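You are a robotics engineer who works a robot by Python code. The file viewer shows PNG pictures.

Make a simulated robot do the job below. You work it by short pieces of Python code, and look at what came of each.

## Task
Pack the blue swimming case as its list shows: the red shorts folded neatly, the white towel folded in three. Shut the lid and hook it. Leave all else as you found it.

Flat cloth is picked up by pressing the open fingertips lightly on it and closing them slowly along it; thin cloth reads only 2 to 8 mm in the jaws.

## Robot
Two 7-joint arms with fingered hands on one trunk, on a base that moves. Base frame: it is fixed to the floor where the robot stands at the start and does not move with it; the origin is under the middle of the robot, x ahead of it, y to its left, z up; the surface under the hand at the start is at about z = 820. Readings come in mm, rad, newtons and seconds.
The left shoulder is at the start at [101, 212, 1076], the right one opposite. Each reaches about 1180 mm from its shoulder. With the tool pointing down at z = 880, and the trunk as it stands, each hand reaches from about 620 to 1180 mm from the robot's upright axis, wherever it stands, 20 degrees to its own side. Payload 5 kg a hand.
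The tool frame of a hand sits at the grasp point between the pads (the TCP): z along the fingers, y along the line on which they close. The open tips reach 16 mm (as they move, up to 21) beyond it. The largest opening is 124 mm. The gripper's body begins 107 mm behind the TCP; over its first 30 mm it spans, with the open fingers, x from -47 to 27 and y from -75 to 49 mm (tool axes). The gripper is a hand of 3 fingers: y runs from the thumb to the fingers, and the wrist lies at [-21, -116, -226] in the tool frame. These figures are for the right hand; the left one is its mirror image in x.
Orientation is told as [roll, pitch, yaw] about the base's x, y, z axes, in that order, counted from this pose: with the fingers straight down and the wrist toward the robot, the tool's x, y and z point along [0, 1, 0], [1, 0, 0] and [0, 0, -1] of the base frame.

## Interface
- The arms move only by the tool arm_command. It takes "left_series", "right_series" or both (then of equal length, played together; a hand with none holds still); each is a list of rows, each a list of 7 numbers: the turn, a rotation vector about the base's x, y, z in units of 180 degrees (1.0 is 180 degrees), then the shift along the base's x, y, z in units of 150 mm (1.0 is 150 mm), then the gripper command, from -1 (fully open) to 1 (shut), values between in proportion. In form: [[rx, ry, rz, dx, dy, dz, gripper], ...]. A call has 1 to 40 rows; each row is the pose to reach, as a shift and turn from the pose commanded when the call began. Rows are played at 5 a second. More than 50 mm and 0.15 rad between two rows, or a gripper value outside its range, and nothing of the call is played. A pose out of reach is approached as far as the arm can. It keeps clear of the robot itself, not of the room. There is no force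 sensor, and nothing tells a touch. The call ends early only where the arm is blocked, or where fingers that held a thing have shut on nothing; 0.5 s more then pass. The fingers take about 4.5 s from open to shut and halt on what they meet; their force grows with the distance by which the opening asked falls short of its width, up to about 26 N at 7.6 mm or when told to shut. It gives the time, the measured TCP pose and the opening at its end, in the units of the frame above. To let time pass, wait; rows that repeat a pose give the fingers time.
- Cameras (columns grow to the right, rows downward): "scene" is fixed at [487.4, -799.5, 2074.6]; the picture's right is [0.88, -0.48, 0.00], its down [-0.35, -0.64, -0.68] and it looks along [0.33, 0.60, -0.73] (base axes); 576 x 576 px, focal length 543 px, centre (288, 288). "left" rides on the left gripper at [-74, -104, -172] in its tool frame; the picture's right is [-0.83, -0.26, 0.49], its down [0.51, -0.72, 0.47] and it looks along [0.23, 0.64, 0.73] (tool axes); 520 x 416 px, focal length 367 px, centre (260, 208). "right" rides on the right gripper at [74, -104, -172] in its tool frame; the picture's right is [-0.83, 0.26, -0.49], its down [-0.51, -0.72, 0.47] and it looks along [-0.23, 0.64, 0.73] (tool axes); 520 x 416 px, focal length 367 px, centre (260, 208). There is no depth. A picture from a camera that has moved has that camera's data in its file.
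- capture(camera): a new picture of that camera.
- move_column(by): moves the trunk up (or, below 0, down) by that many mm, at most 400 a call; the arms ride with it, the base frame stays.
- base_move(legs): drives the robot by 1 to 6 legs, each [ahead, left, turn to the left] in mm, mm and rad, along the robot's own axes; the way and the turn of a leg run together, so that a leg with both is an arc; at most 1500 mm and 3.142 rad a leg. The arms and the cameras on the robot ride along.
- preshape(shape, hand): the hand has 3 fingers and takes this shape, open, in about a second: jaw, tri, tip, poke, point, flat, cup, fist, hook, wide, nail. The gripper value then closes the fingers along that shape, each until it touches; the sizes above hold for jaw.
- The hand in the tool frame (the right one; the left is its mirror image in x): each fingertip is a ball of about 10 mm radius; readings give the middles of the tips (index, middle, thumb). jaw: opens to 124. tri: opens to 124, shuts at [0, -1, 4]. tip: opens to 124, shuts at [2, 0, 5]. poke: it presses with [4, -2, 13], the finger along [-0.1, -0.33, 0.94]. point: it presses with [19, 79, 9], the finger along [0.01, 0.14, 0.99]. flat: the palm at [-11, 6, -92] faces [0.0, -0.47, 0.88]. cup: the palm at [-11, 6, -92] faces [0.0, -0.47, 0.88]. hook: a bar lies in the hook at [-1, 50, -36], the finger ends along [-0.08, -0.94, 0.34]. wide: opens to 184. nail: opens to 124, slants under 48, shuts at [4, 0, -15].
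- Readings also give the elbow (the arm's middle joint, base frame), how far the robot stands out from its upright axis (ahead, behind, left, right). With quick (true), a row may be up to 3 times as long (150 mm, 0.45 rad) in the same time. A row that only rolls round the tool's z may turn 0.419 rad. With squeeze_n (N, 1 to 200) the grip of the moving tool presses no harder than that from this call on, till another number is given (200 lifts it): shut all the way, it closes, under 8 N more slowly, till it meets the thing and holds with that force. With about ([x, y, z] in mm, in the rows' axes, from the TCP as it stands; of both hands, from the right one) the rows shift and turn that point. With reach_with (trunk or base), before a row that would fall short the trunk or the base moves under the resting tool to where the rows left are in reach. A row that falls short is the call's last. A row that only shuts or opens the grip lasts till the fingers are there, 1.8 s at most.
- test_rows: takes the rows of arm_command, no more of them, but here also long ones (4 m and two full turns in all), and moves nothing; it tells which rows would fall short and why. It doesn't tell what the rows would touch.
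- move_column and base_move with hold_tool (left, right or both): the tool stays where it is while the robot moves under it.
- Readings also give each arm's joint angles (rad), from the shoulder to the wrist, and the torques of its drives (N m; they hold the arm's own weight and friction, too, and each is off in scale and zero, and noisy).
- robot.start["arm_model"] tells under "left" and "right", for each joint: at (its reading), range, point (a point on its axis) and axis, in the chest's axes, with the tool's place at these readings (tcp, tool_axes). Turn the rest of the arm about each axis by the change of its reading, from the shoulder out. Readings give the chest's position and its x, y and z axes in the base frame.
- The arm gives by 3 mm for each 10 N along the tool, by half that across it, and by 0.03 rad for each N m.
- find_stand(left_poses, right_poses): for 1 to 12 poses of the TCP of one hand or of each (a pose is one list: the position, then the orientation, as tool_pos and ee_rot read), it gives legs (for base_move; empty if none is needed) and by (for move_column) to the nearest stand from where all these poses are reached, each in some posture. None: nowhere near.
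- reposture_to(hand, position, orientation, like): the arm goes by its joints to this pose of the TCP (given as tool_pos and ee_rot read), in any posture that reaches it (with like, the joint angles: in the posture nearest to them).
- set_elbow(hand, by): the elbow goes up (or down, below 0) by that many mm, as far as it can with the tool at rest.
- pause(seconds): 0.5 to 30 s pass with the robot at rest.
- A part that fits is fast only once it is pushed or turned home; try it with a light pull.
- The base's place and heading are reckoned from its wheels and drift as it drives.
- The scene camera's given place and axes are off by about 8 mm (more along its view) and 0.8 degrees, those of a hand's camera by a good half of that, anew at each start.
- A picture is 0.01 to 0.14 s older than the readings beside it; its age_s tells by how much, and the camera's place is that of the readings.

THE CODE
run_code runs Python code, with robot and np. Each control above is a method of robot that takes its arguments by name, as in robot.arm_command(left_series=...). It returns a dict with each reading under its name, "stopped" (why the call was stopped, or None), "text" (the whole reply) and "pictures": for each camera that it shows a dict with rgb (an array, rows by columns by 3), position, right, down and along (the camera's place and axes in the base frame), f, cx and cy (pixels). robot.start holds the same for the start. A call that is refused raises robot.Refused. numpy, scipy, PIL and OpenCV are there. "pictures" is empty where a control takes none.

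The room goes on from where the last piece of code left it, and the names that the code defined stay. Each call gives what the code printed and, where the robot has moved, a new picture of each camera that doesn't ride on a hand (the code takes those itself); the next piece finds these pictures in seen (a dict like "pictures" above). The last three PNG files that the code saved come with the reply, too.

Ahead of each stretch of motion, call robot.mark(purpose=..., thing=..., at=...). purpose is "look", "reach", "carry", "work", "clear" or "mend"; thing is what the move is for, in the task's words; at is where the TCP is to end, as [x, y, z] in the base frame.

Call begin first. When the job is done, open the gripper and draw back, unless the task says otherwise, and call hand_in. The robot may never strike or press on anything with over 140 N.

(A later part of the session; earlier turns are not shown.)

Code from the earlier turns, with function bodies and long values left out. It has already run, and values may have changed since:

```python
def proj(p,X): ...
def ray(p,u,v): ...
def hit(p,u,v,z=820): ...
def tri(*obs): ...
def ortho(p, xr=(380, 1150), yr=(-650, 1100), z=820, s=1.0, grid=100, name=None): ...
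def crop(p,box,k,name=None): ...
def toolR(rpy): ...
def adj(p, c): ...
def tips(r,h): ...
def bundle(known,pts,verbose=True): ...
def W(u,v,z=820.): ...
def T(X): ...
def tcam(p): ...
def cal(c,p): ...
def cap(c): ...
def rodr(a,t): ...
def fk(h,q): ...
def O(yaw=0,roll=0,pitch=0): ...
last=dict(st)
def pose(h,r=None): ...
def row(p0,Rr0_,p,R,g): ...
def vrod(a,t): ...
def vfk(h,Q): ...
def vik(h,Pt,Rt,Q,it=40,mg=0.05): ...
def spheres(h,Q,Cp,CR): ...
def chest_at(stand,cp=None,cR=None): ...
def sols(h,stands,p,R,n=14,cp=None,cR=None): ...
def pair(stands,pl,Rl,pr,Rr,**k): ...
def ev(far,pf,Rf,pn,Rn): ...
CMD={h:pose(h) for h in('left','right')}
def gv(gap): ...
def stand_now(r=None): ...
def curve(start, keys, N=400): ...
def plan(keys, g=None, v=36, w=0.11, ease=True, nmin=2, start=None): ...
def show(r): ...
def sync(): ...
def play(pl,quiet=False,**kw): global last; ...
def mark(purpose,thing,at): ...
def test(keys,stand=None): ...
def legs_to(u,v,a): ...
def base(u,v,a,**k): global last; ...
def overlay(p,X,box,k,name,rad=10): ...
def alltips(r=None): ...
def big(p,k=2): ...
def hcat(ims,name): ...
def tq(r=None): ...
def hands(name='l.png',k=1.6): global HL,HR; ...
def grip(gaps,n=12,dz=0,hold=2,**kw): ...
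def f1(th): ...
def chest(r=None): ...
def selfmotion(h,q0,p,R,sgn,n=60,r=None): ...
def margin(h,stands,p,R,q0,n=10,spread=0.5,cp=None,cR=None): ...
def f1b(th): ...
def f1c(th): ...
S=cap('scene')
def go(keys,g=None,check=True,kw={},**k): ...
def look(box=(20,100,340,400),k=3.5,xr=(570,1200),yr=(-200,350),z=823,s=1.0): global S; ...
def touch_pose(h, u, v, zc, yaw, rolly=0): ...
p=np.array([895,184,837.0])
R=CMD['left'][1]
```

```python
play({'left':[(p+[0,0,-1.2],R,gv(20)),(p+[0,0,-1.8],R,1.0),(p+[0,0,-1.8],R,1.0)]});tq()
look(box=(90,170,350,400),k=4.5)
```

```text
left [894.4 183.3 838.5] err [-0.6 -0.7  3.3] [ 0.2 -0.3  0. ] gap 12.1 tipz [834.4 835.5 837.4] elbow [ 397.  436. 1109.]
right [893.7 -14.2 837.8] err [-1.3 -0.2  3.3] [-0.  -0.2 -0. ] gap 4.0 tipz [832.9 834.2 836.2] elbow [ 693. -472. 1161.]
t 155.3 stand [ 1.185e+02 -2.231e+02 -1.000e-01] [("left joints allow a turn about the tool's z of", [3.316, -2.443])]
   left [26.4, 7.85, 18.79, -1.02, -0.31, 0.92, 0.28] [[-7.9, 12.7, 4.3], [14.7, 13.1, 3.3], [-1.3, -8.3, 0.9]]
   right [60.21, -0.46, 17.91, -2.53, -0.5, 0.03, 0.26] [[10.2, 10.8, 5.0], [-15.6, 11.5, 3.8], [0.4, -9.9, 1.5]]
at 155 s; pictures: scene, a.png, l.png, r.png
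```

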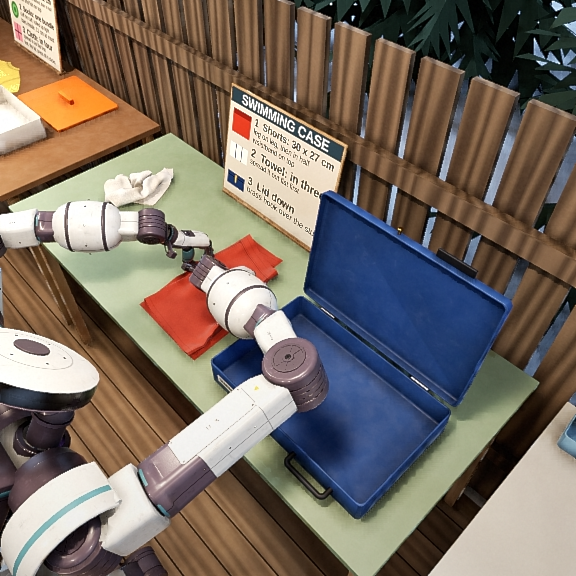

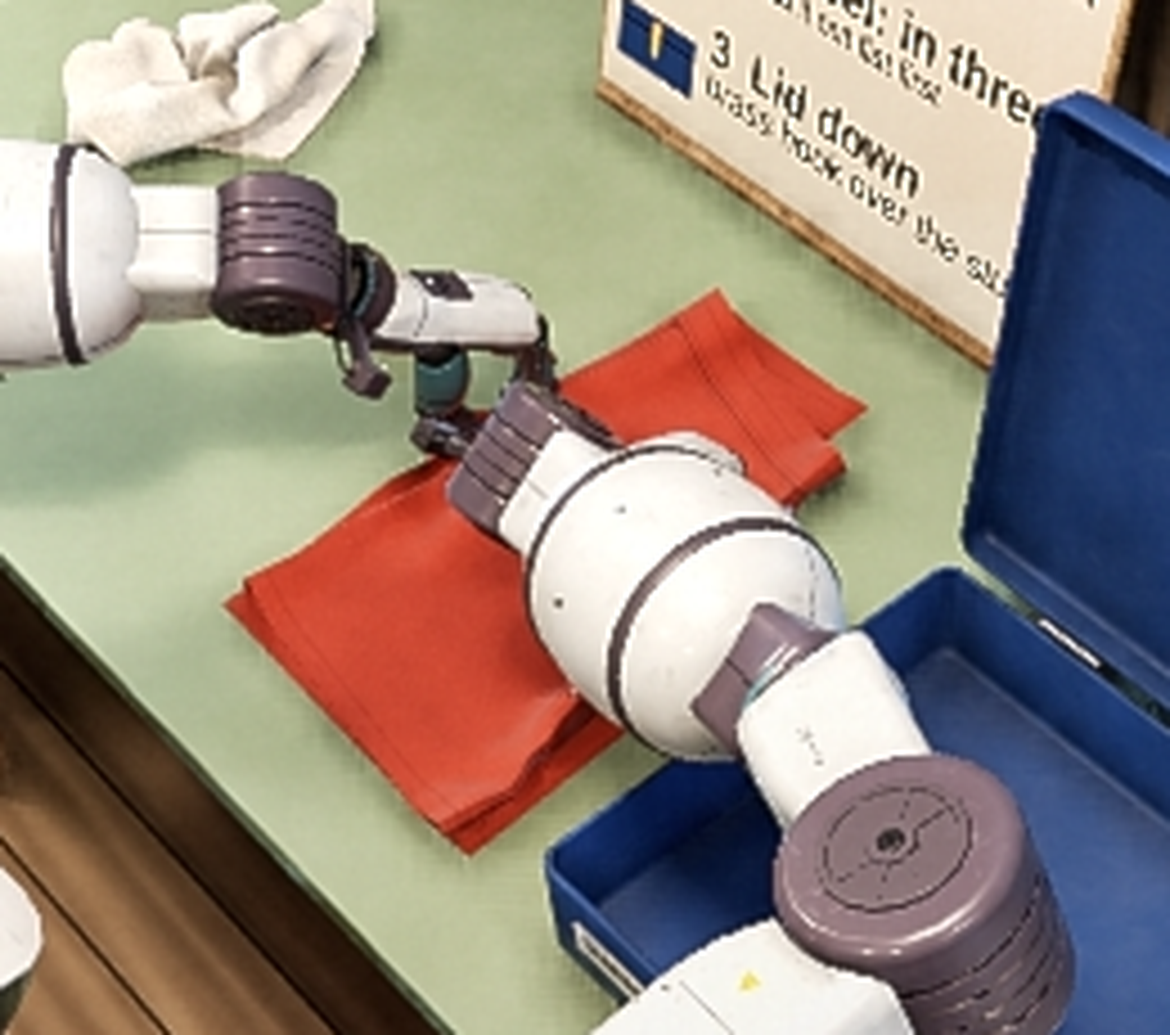

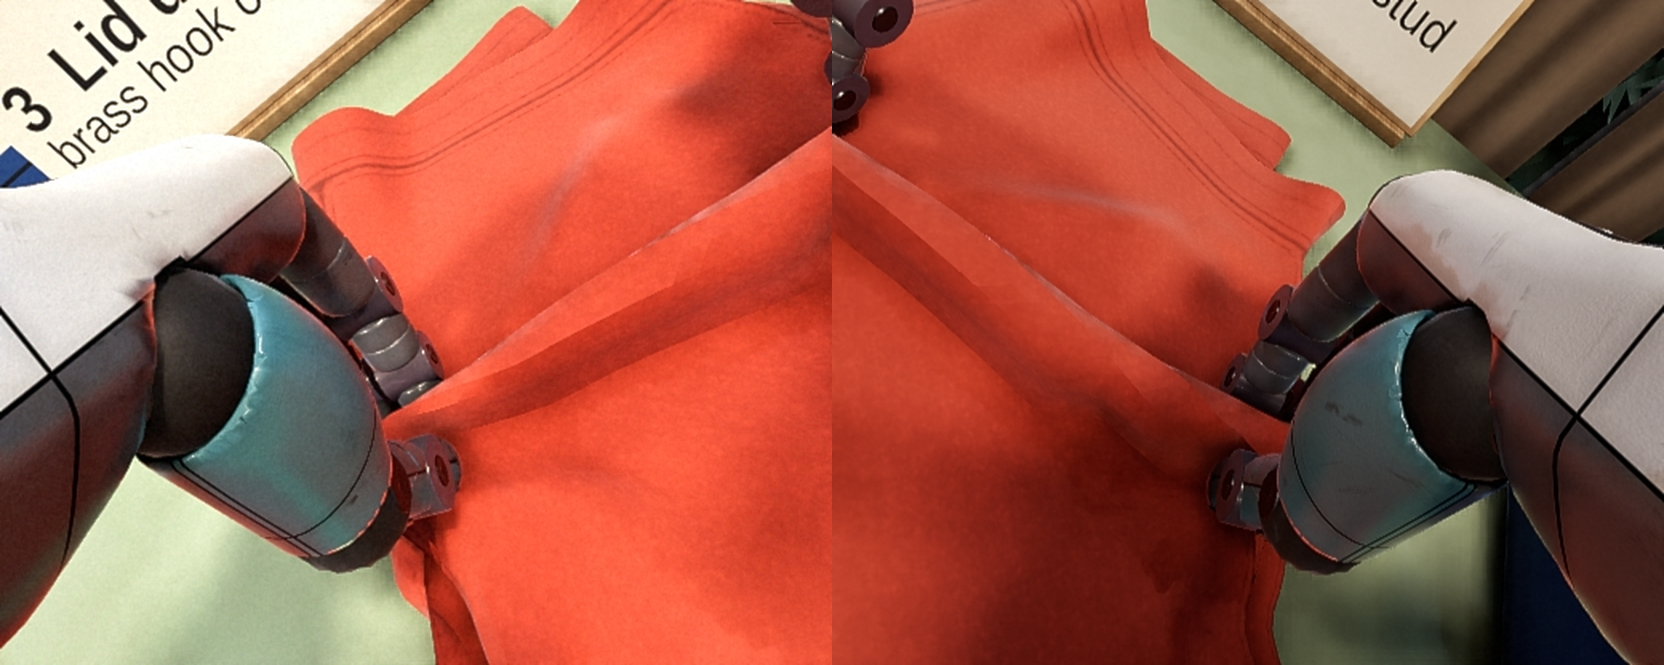

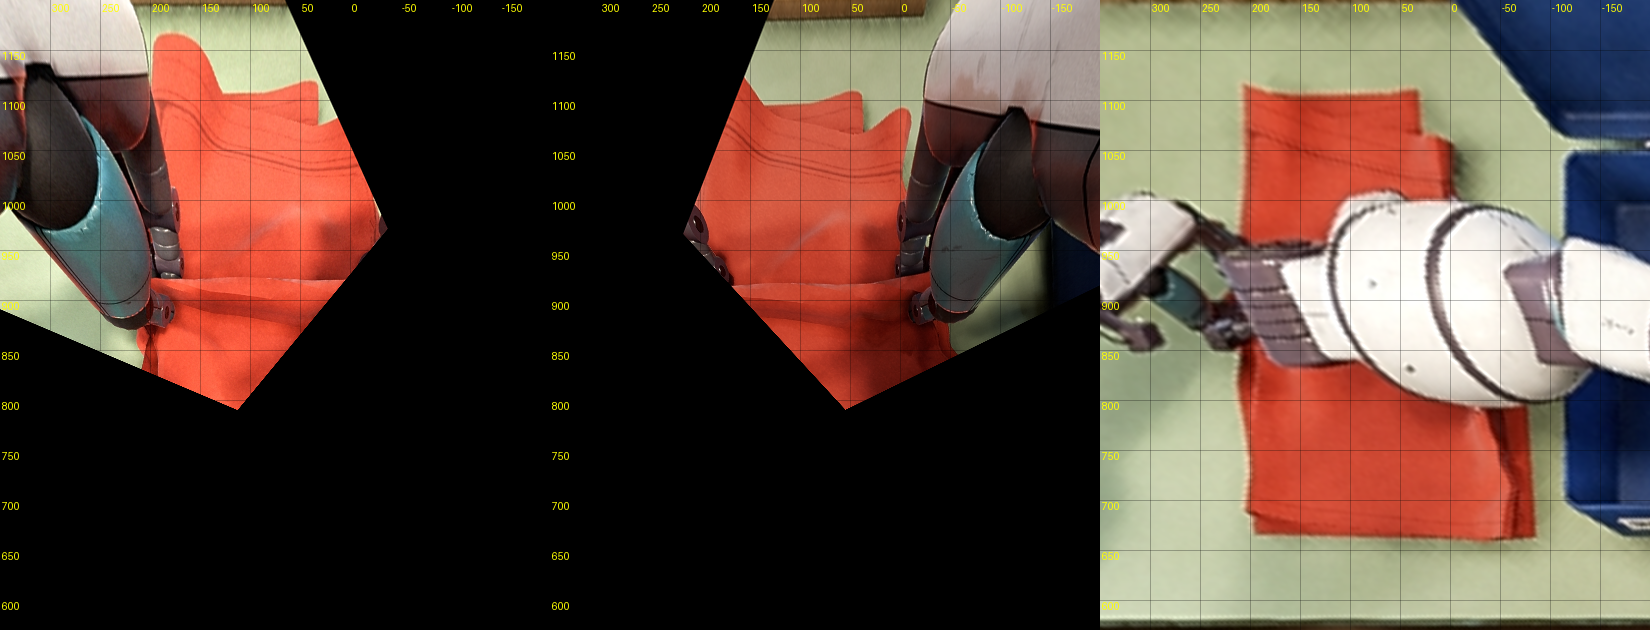

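```python
mark('carry','red shorts',(895,184,890))
go({'left':[([895,184,890],O(-4,0,0))],'right':[([895,-14,890],O(7,0,0))]},v=10)
look(box=(90,170,350,400),k=4.5)
```

```text
left [894.9 183.5 890. ] err [-0.1 -0.5  0. ] [ 0.1 -0.2  0. ] gap 5.9 tipz [886.6 886.1 888.4] elbow [ 397.  436. 1123.]
right [894.2 -14.1 890. ] err [-0.8 -0.1  0. ] [-0.1  0.1  0.1] gap 4.0 tipz [885.  886.2 888.5] elbow [ 687. -475. 1188.]
t 157.5 stand [ 1.185e+02 -2.231e+02 -1.000e-01] [("left joints allow a turn about the tool's z of", [3.316, -2.618]), ("right joints allow a turn about the tool's z of", [2.269, -3.491])]
at 157 s; pictures: scene, a.png, l.png, r.png
```

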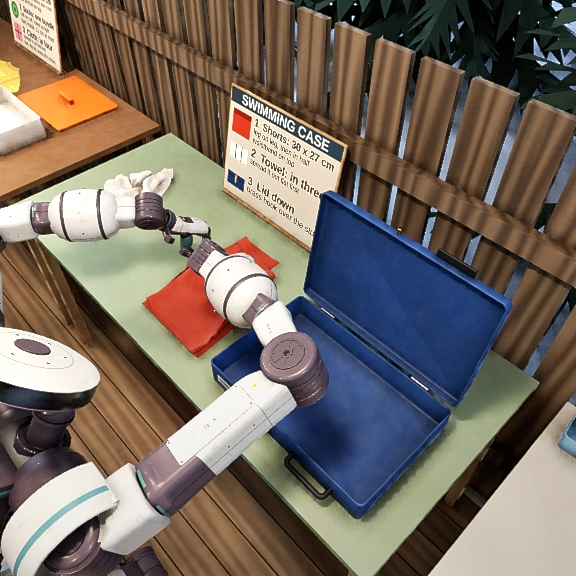

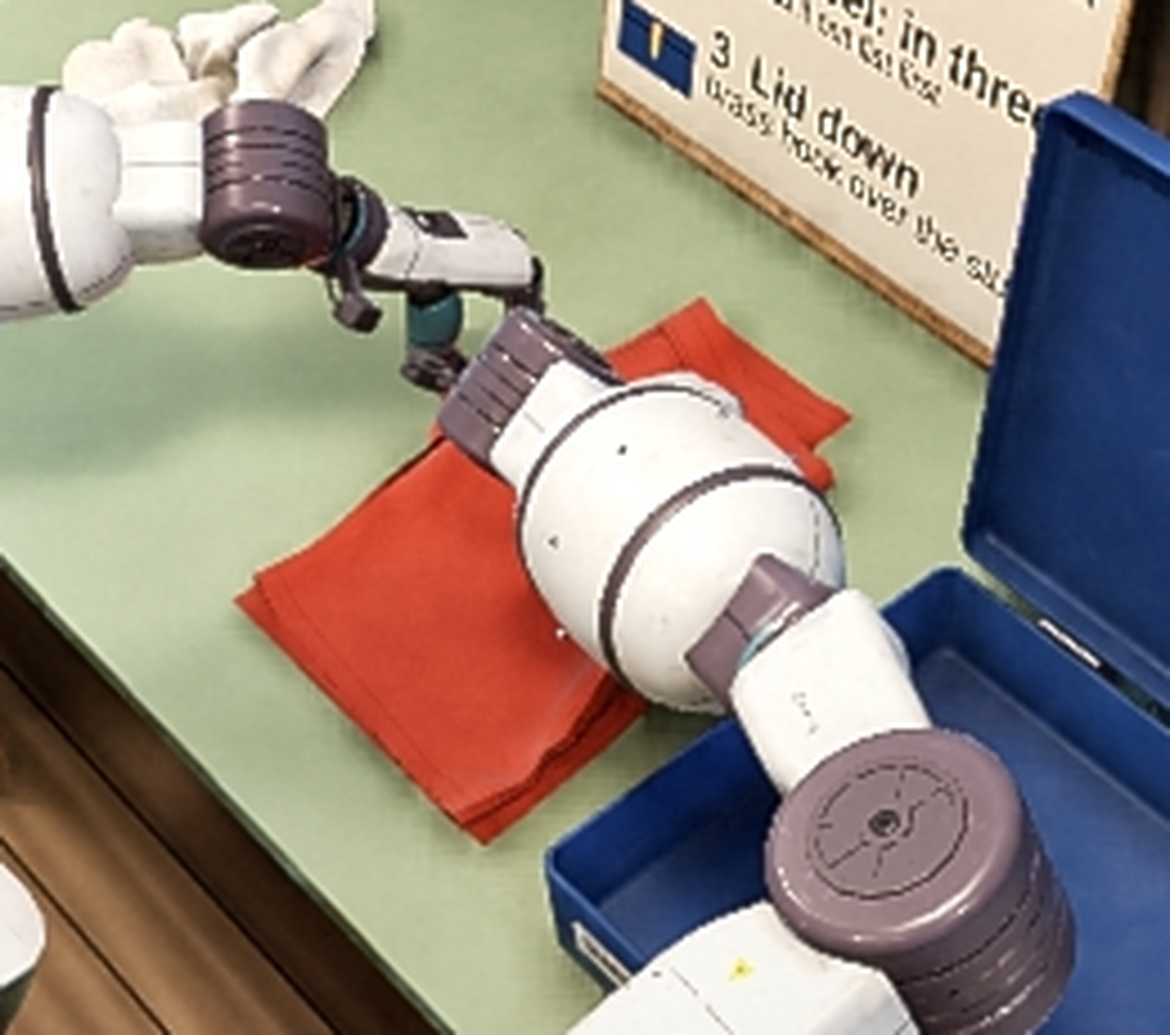

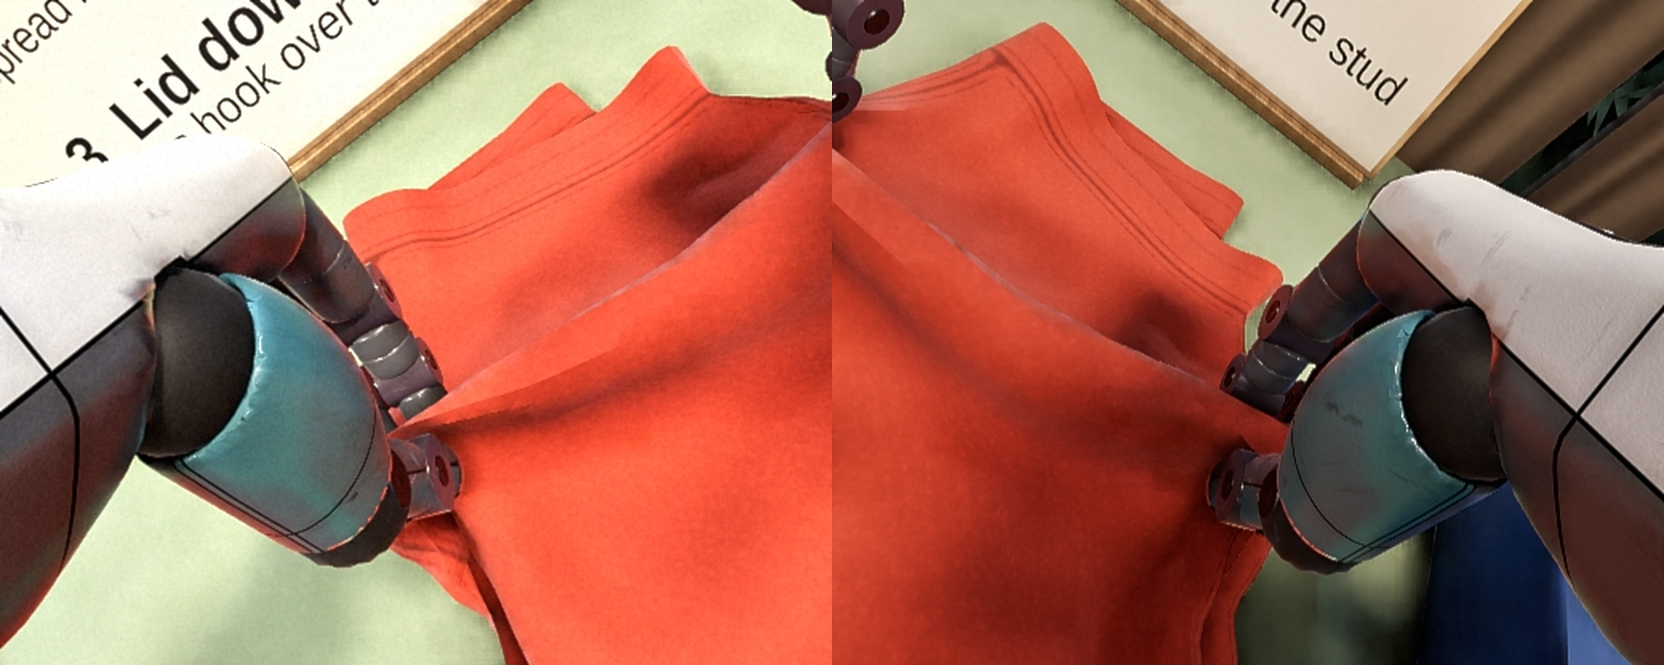

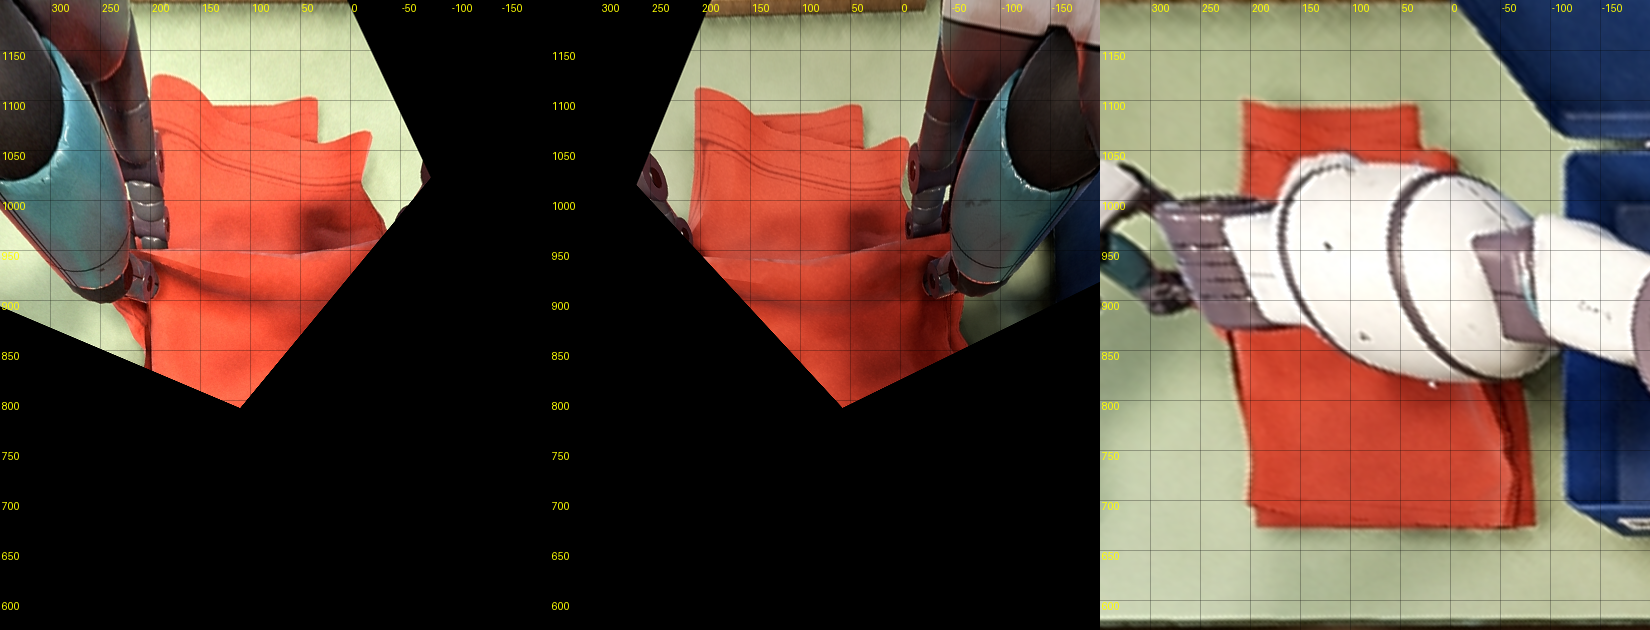

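```python
go({'left':[([892,186,985],O(-4,0,0))],'right':[([892,-16,985],O(7,0,0))]},v=14)
look(box=(90,150,350,380),k=4.5)
```

```text
left [891.9 185.5 984.9] err [-0.1 -0.5 -0.1] [ 0.1 -0.2  0. ] gap 5.9 tipz [981.5 981.  983.3] elbow [ 396.  433. 1146.]
right [891.5 -16.1 984.7] err [-0.5 -0.1 -0.3] [-0.1  0.1  0.1] gap 4.0 tipz [979.7 980.9 982.5] elbow [ 673. -481. 1235.]
t 159.7 stand [ 1.185e+02 -2.232e+02 -1.000e-01] [("left joints allow a turn about the tool's z of", [3.142, -2.618]), ("right joints allow a turn about the tool's z of", [2.094, -2.793])]
at 160 s; pictures: scene, a.png, l.png, r.png
```

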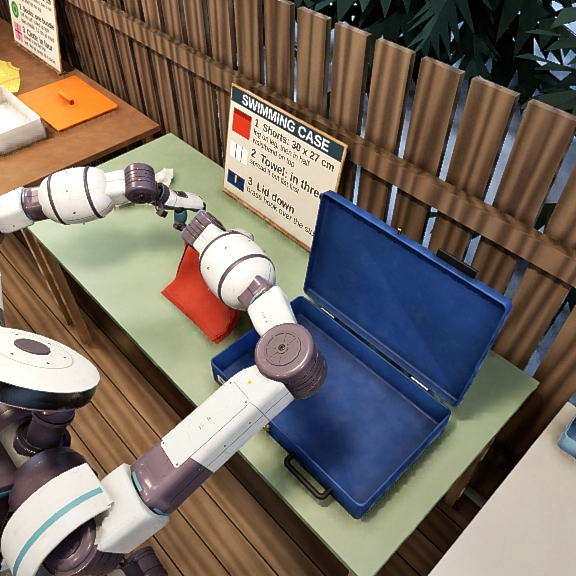

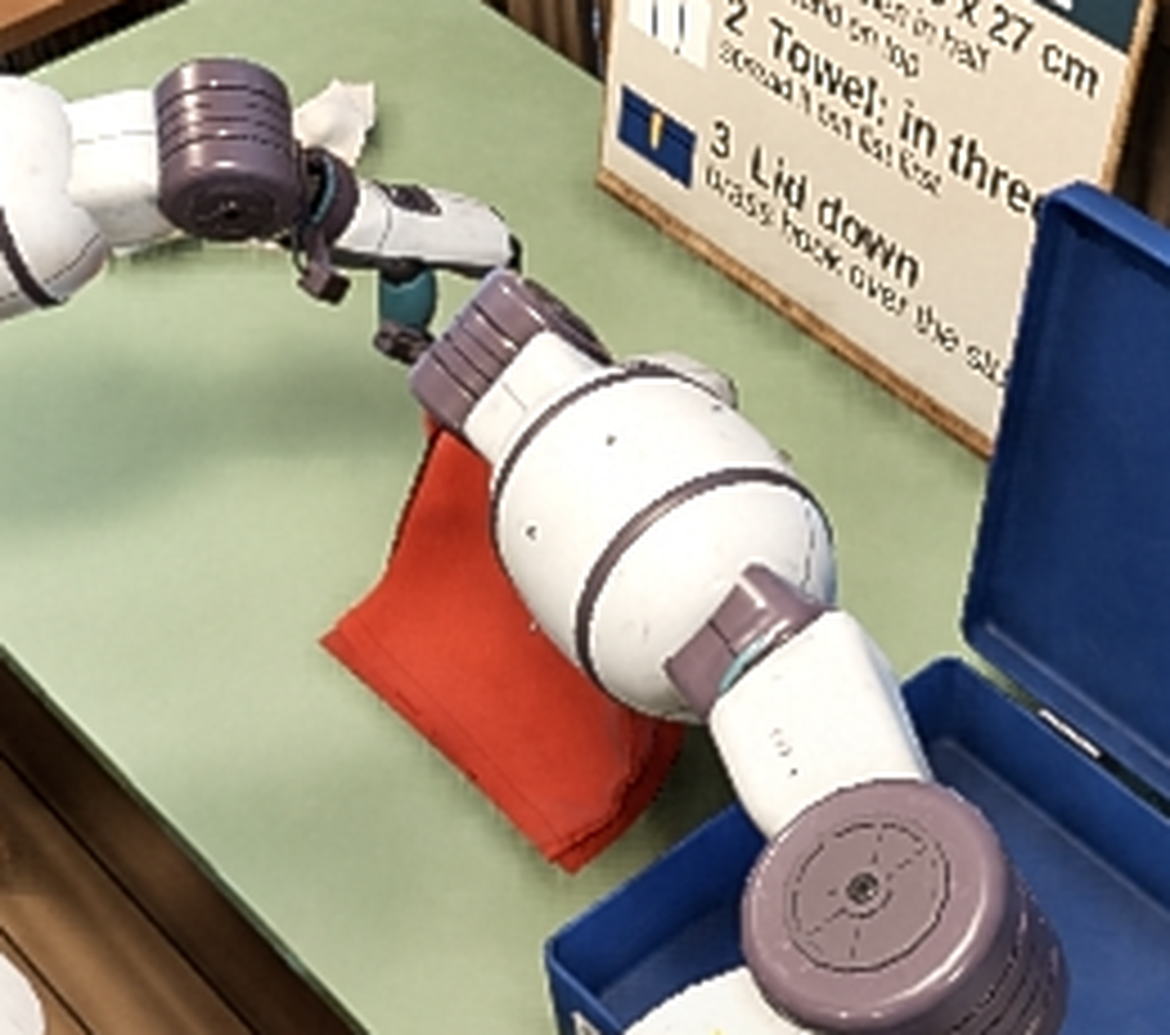

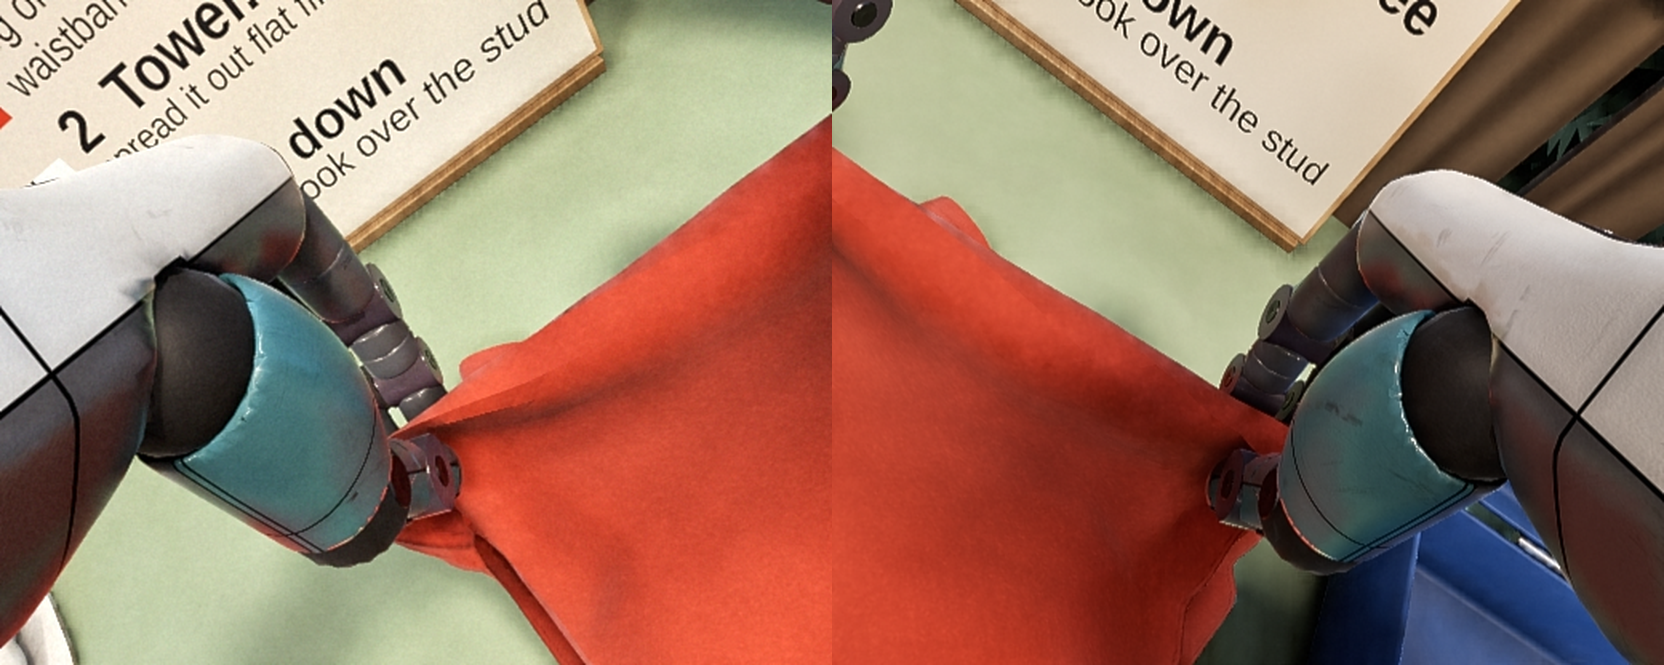

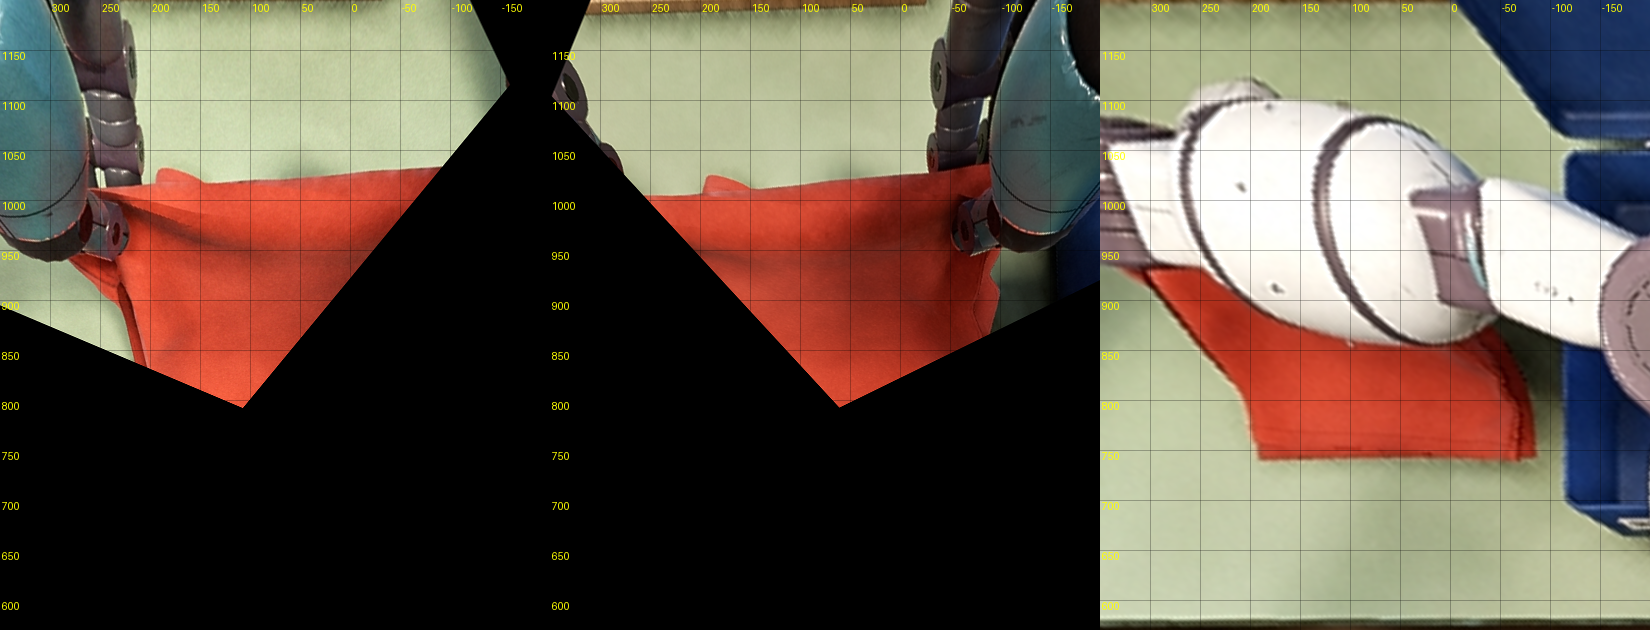

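```python
def both(ks,dv=202,yl=-4,yr=7):
    return {'left':[([u,v,z],O(yl,0,pt)) for u,v,z,pt in ks],'right':[([u,v-dv,z],O(yr,0,pt)) for u,v,z,pt in ks]}
k1=[(900,184,1110,0),(915,130,1172,0),(950,-100,1178,0),(962,-205,1165,0),(965,-222,1110,0)]
k2=[(935,-222,1052,0),(850,-222,958,-4),(790,-222,897,-8),(755,-222,868,-10)]
print(test(both(k1+k2)))
mark('carry','red shorts',(755,-222,868))
go(both(k1),v=30)
look(box=(170,180,470,480),k=3.8,xr=(600,1100),yr=(-700,-100),z=828,s=0.9)
```

```text
['left hand would fall short: row 4, 5, 6, 7 (row 4: joint 2 at its end (1 is at the shoulder); short by 57.0 mm and 0.0 rad; another posture of the arm reaches the last pose; with reach_with the robot looks for a place from which the rows are in reach)']
['left hand would fall short: row 18, 19, 20, 21, 22, 23 (row 18: joint 2 at its end (1 is at the shoulder); short by 10.0 mm and 0.0 rad; the last pose is in reach with the trunk moved by -100.0 mm; with reach_with the robot looks for a place from which the rows are in reach)']
Traceback (most recent call last):
  File "code41", line 8, in <module>
    go(both(k1),v=30)
    ~~^^^^^^^^^^^^^^^
  File "code23", line 7, in go
    if t!=['every row is in reach']: print(t);raise RuntimeError('not in reach; nothing moved')
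                                              ^^^^^^^^^^^^^^^^^^^^^^^^^^^^^^^^^^^^^^^^^^^^^^^^^
RuntimeError: not in reach; nothing moved
at 160 s; pictures: scene
```

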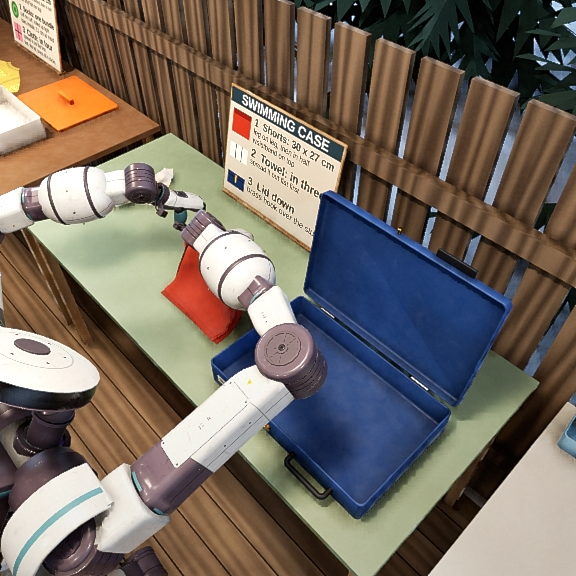

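```python
for uv in[(573,402),(425,576),(560,440)]: print(hit(S,*uv,820).round())
k1a=[(900,184,1110,0),(915,130,1172,0),(960,-45,1176,0)]
k1b=[(965,-222,1110,0)]
stn=stand_now();tgt=(stn[0],stn[1]-177,0)
print(test(both([(960,-222,1176,0)]+k1b+k2),tgt))
go(both(k1a),v=30)
base(*tgt)
look(box=(170,180,470,480),k=3.8,xr=(600,1100),yr=(-700,-100),z=828,s=0.9)
```

```text
[1303. -873.  820.]
[ 686. -860.  820.]
[1179. -903.  820.]
['every row is in reach']
left [ 959.5  -45.7 1175.6] err [-0.5 -0.7 -0.4] [ 0.1 -0.1  0.1] gap 5.9 tipz [1172.2 1171.7 1174. ] elbow [ 544.  284. 1278.]
right [ 959.3 -246.7 1176.2] err [-0.7  0.3  0.2] [-0.1 -0.   0.1] gap 4.0 tipz [1171.2 1172.4 1174. ] elbow [ 616. -633. 1263.]
t 163.4 stand [ 1.184e+02 -2.230e+02 -1.000e-01] [("left joints allow a turn about the tool's z of", [1.571, -0.698]), ("right joints allow a turn about the tool's z of", [1.92, -2.094])]
left [ 959.8 -230.  1176.2] err [0. 0. 0.] [0. 0. 0.] gap 5.9 tipz [1172.8 1172.3 1174.6] elbow [ 544.  102. 1278.]
right [ 959.1 -431.  1176. ] err [0. 0. 0.] [0. 0. 0.] gap 4.0 tipz [1171.  1172.2 1173.8] elbow [ 615. -816. 1263.]
t 166.5 stand [ 1.21e+02 -4.05e+02 -3.00e-01] []
at 167 s; pictures: scene, a.png, l.png, r.png
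```

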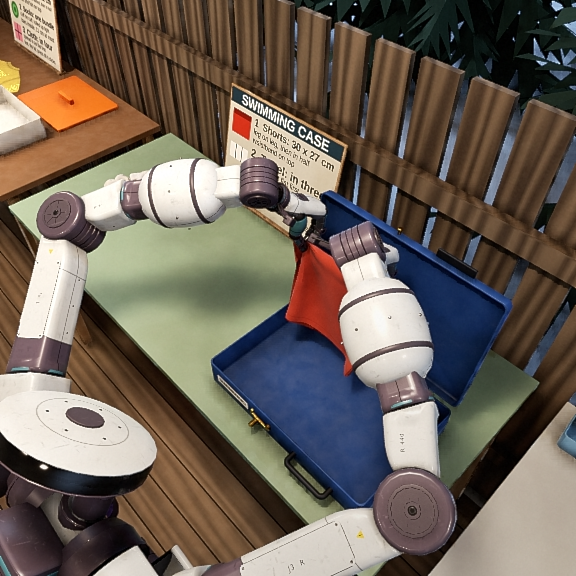

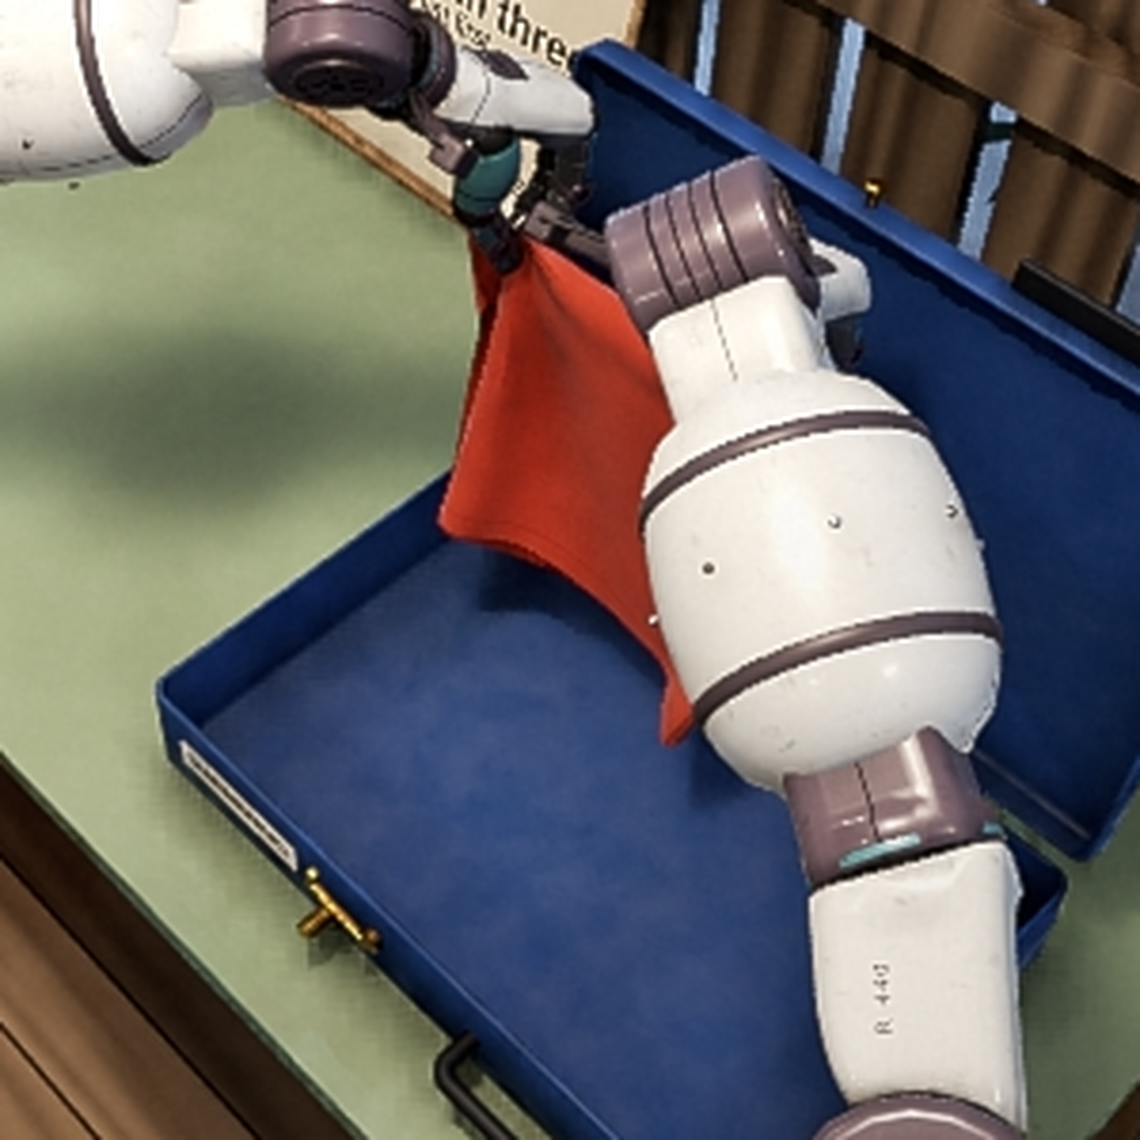

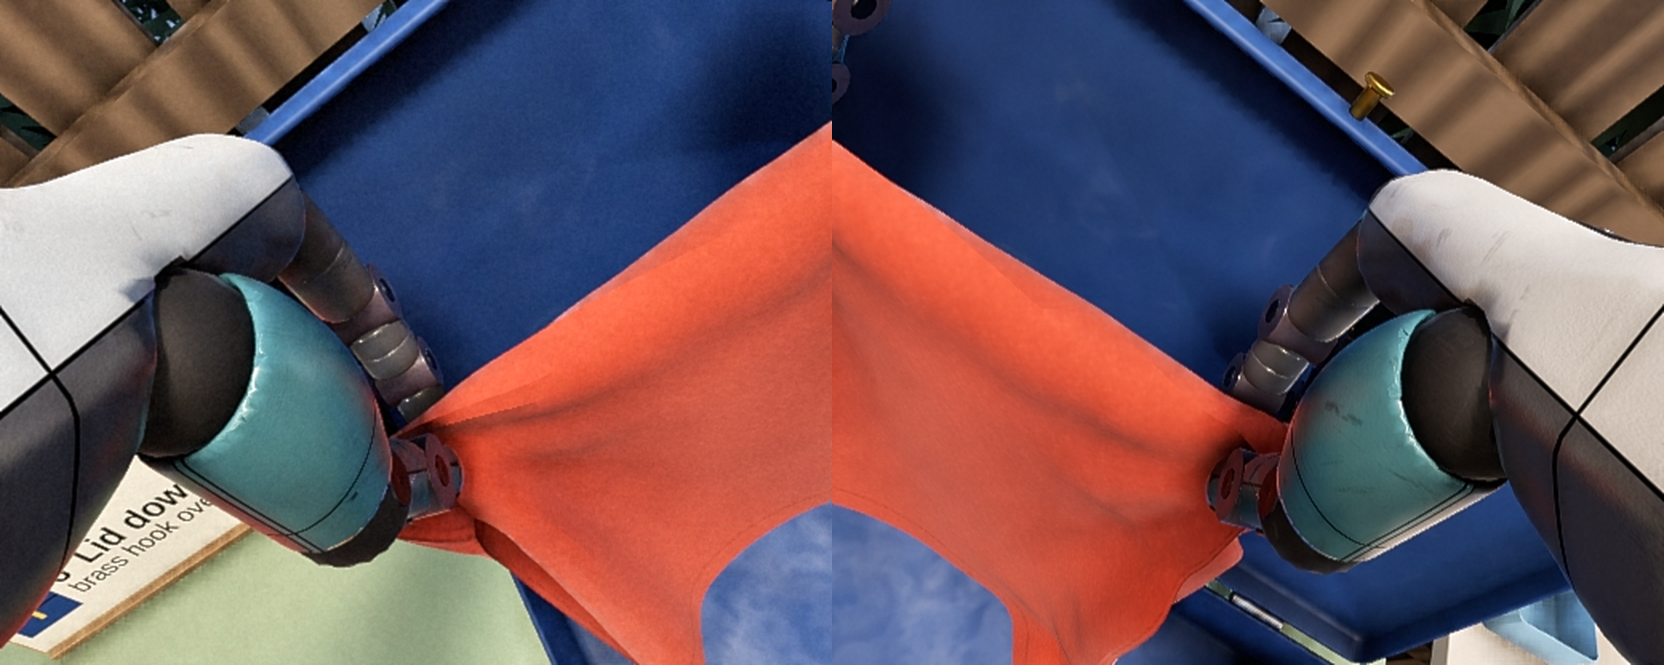

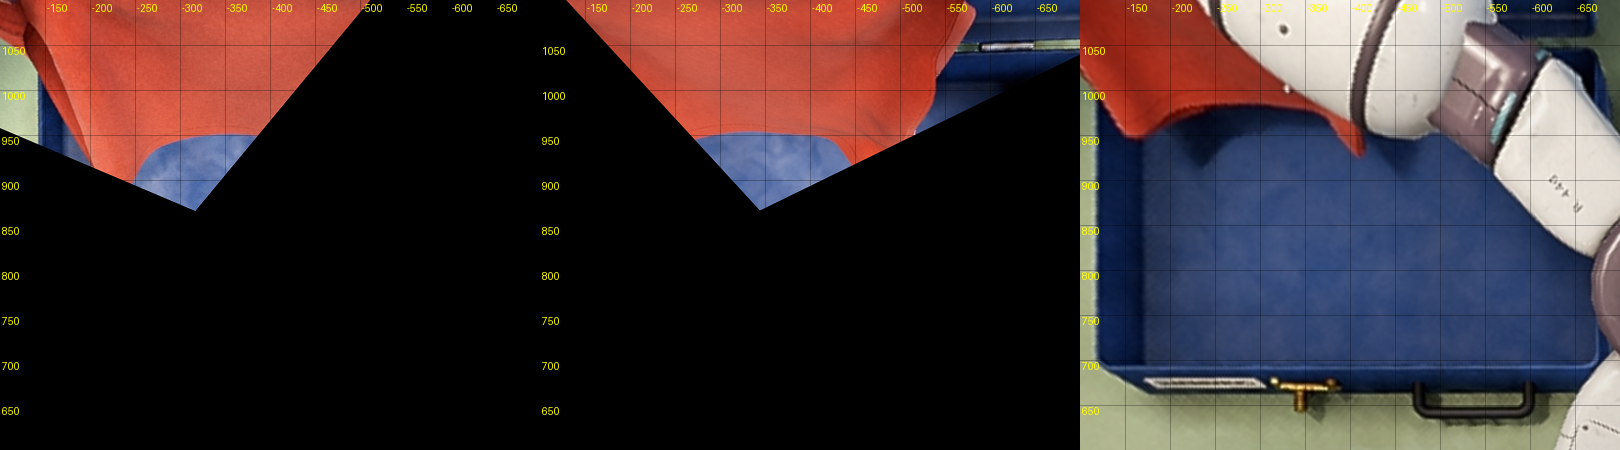

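```python
mark('carry','red shorts',(998,-226,1100))
go(both([(925,-226,1140,-4),(930,-226,1108,-8),(965,-226,1100,-13),(998,-226,1100,-16)],dv=204),v=16)
look(box=(170,180,470,480),k=3.8,xr=(600,1100),yr=(-700,-100),z=828,s=0.9)
```

```text
left [ 998.1 -226.  1098.9] err [ 0.1 -0.  -1.1] [ 0.1 -0.  -0. ] gap 5.6 tipz [1096.6 1098.  1095.1] elbow [ 537.  136. 1233.]
right [ 998.1 -429.  1098.6] err [ 0.1  1.  -1.4] [ 0.1  0.2 -0.1] gap 4.0 tipz [1096.4 1097.9 1094. ] elbow [ 616. -848. 1218.]
t 169.7 stand [ 1.209e+02 -4.051e+02 -3.000e-01] [("left joints allow a turn about the tool's z of", [1.92, -1.047]), ("right joints allow a turn about the tool's z of", [2.443, -3.491])]
at 172 s; pictures: scene, a.png, l.png, r.png
```

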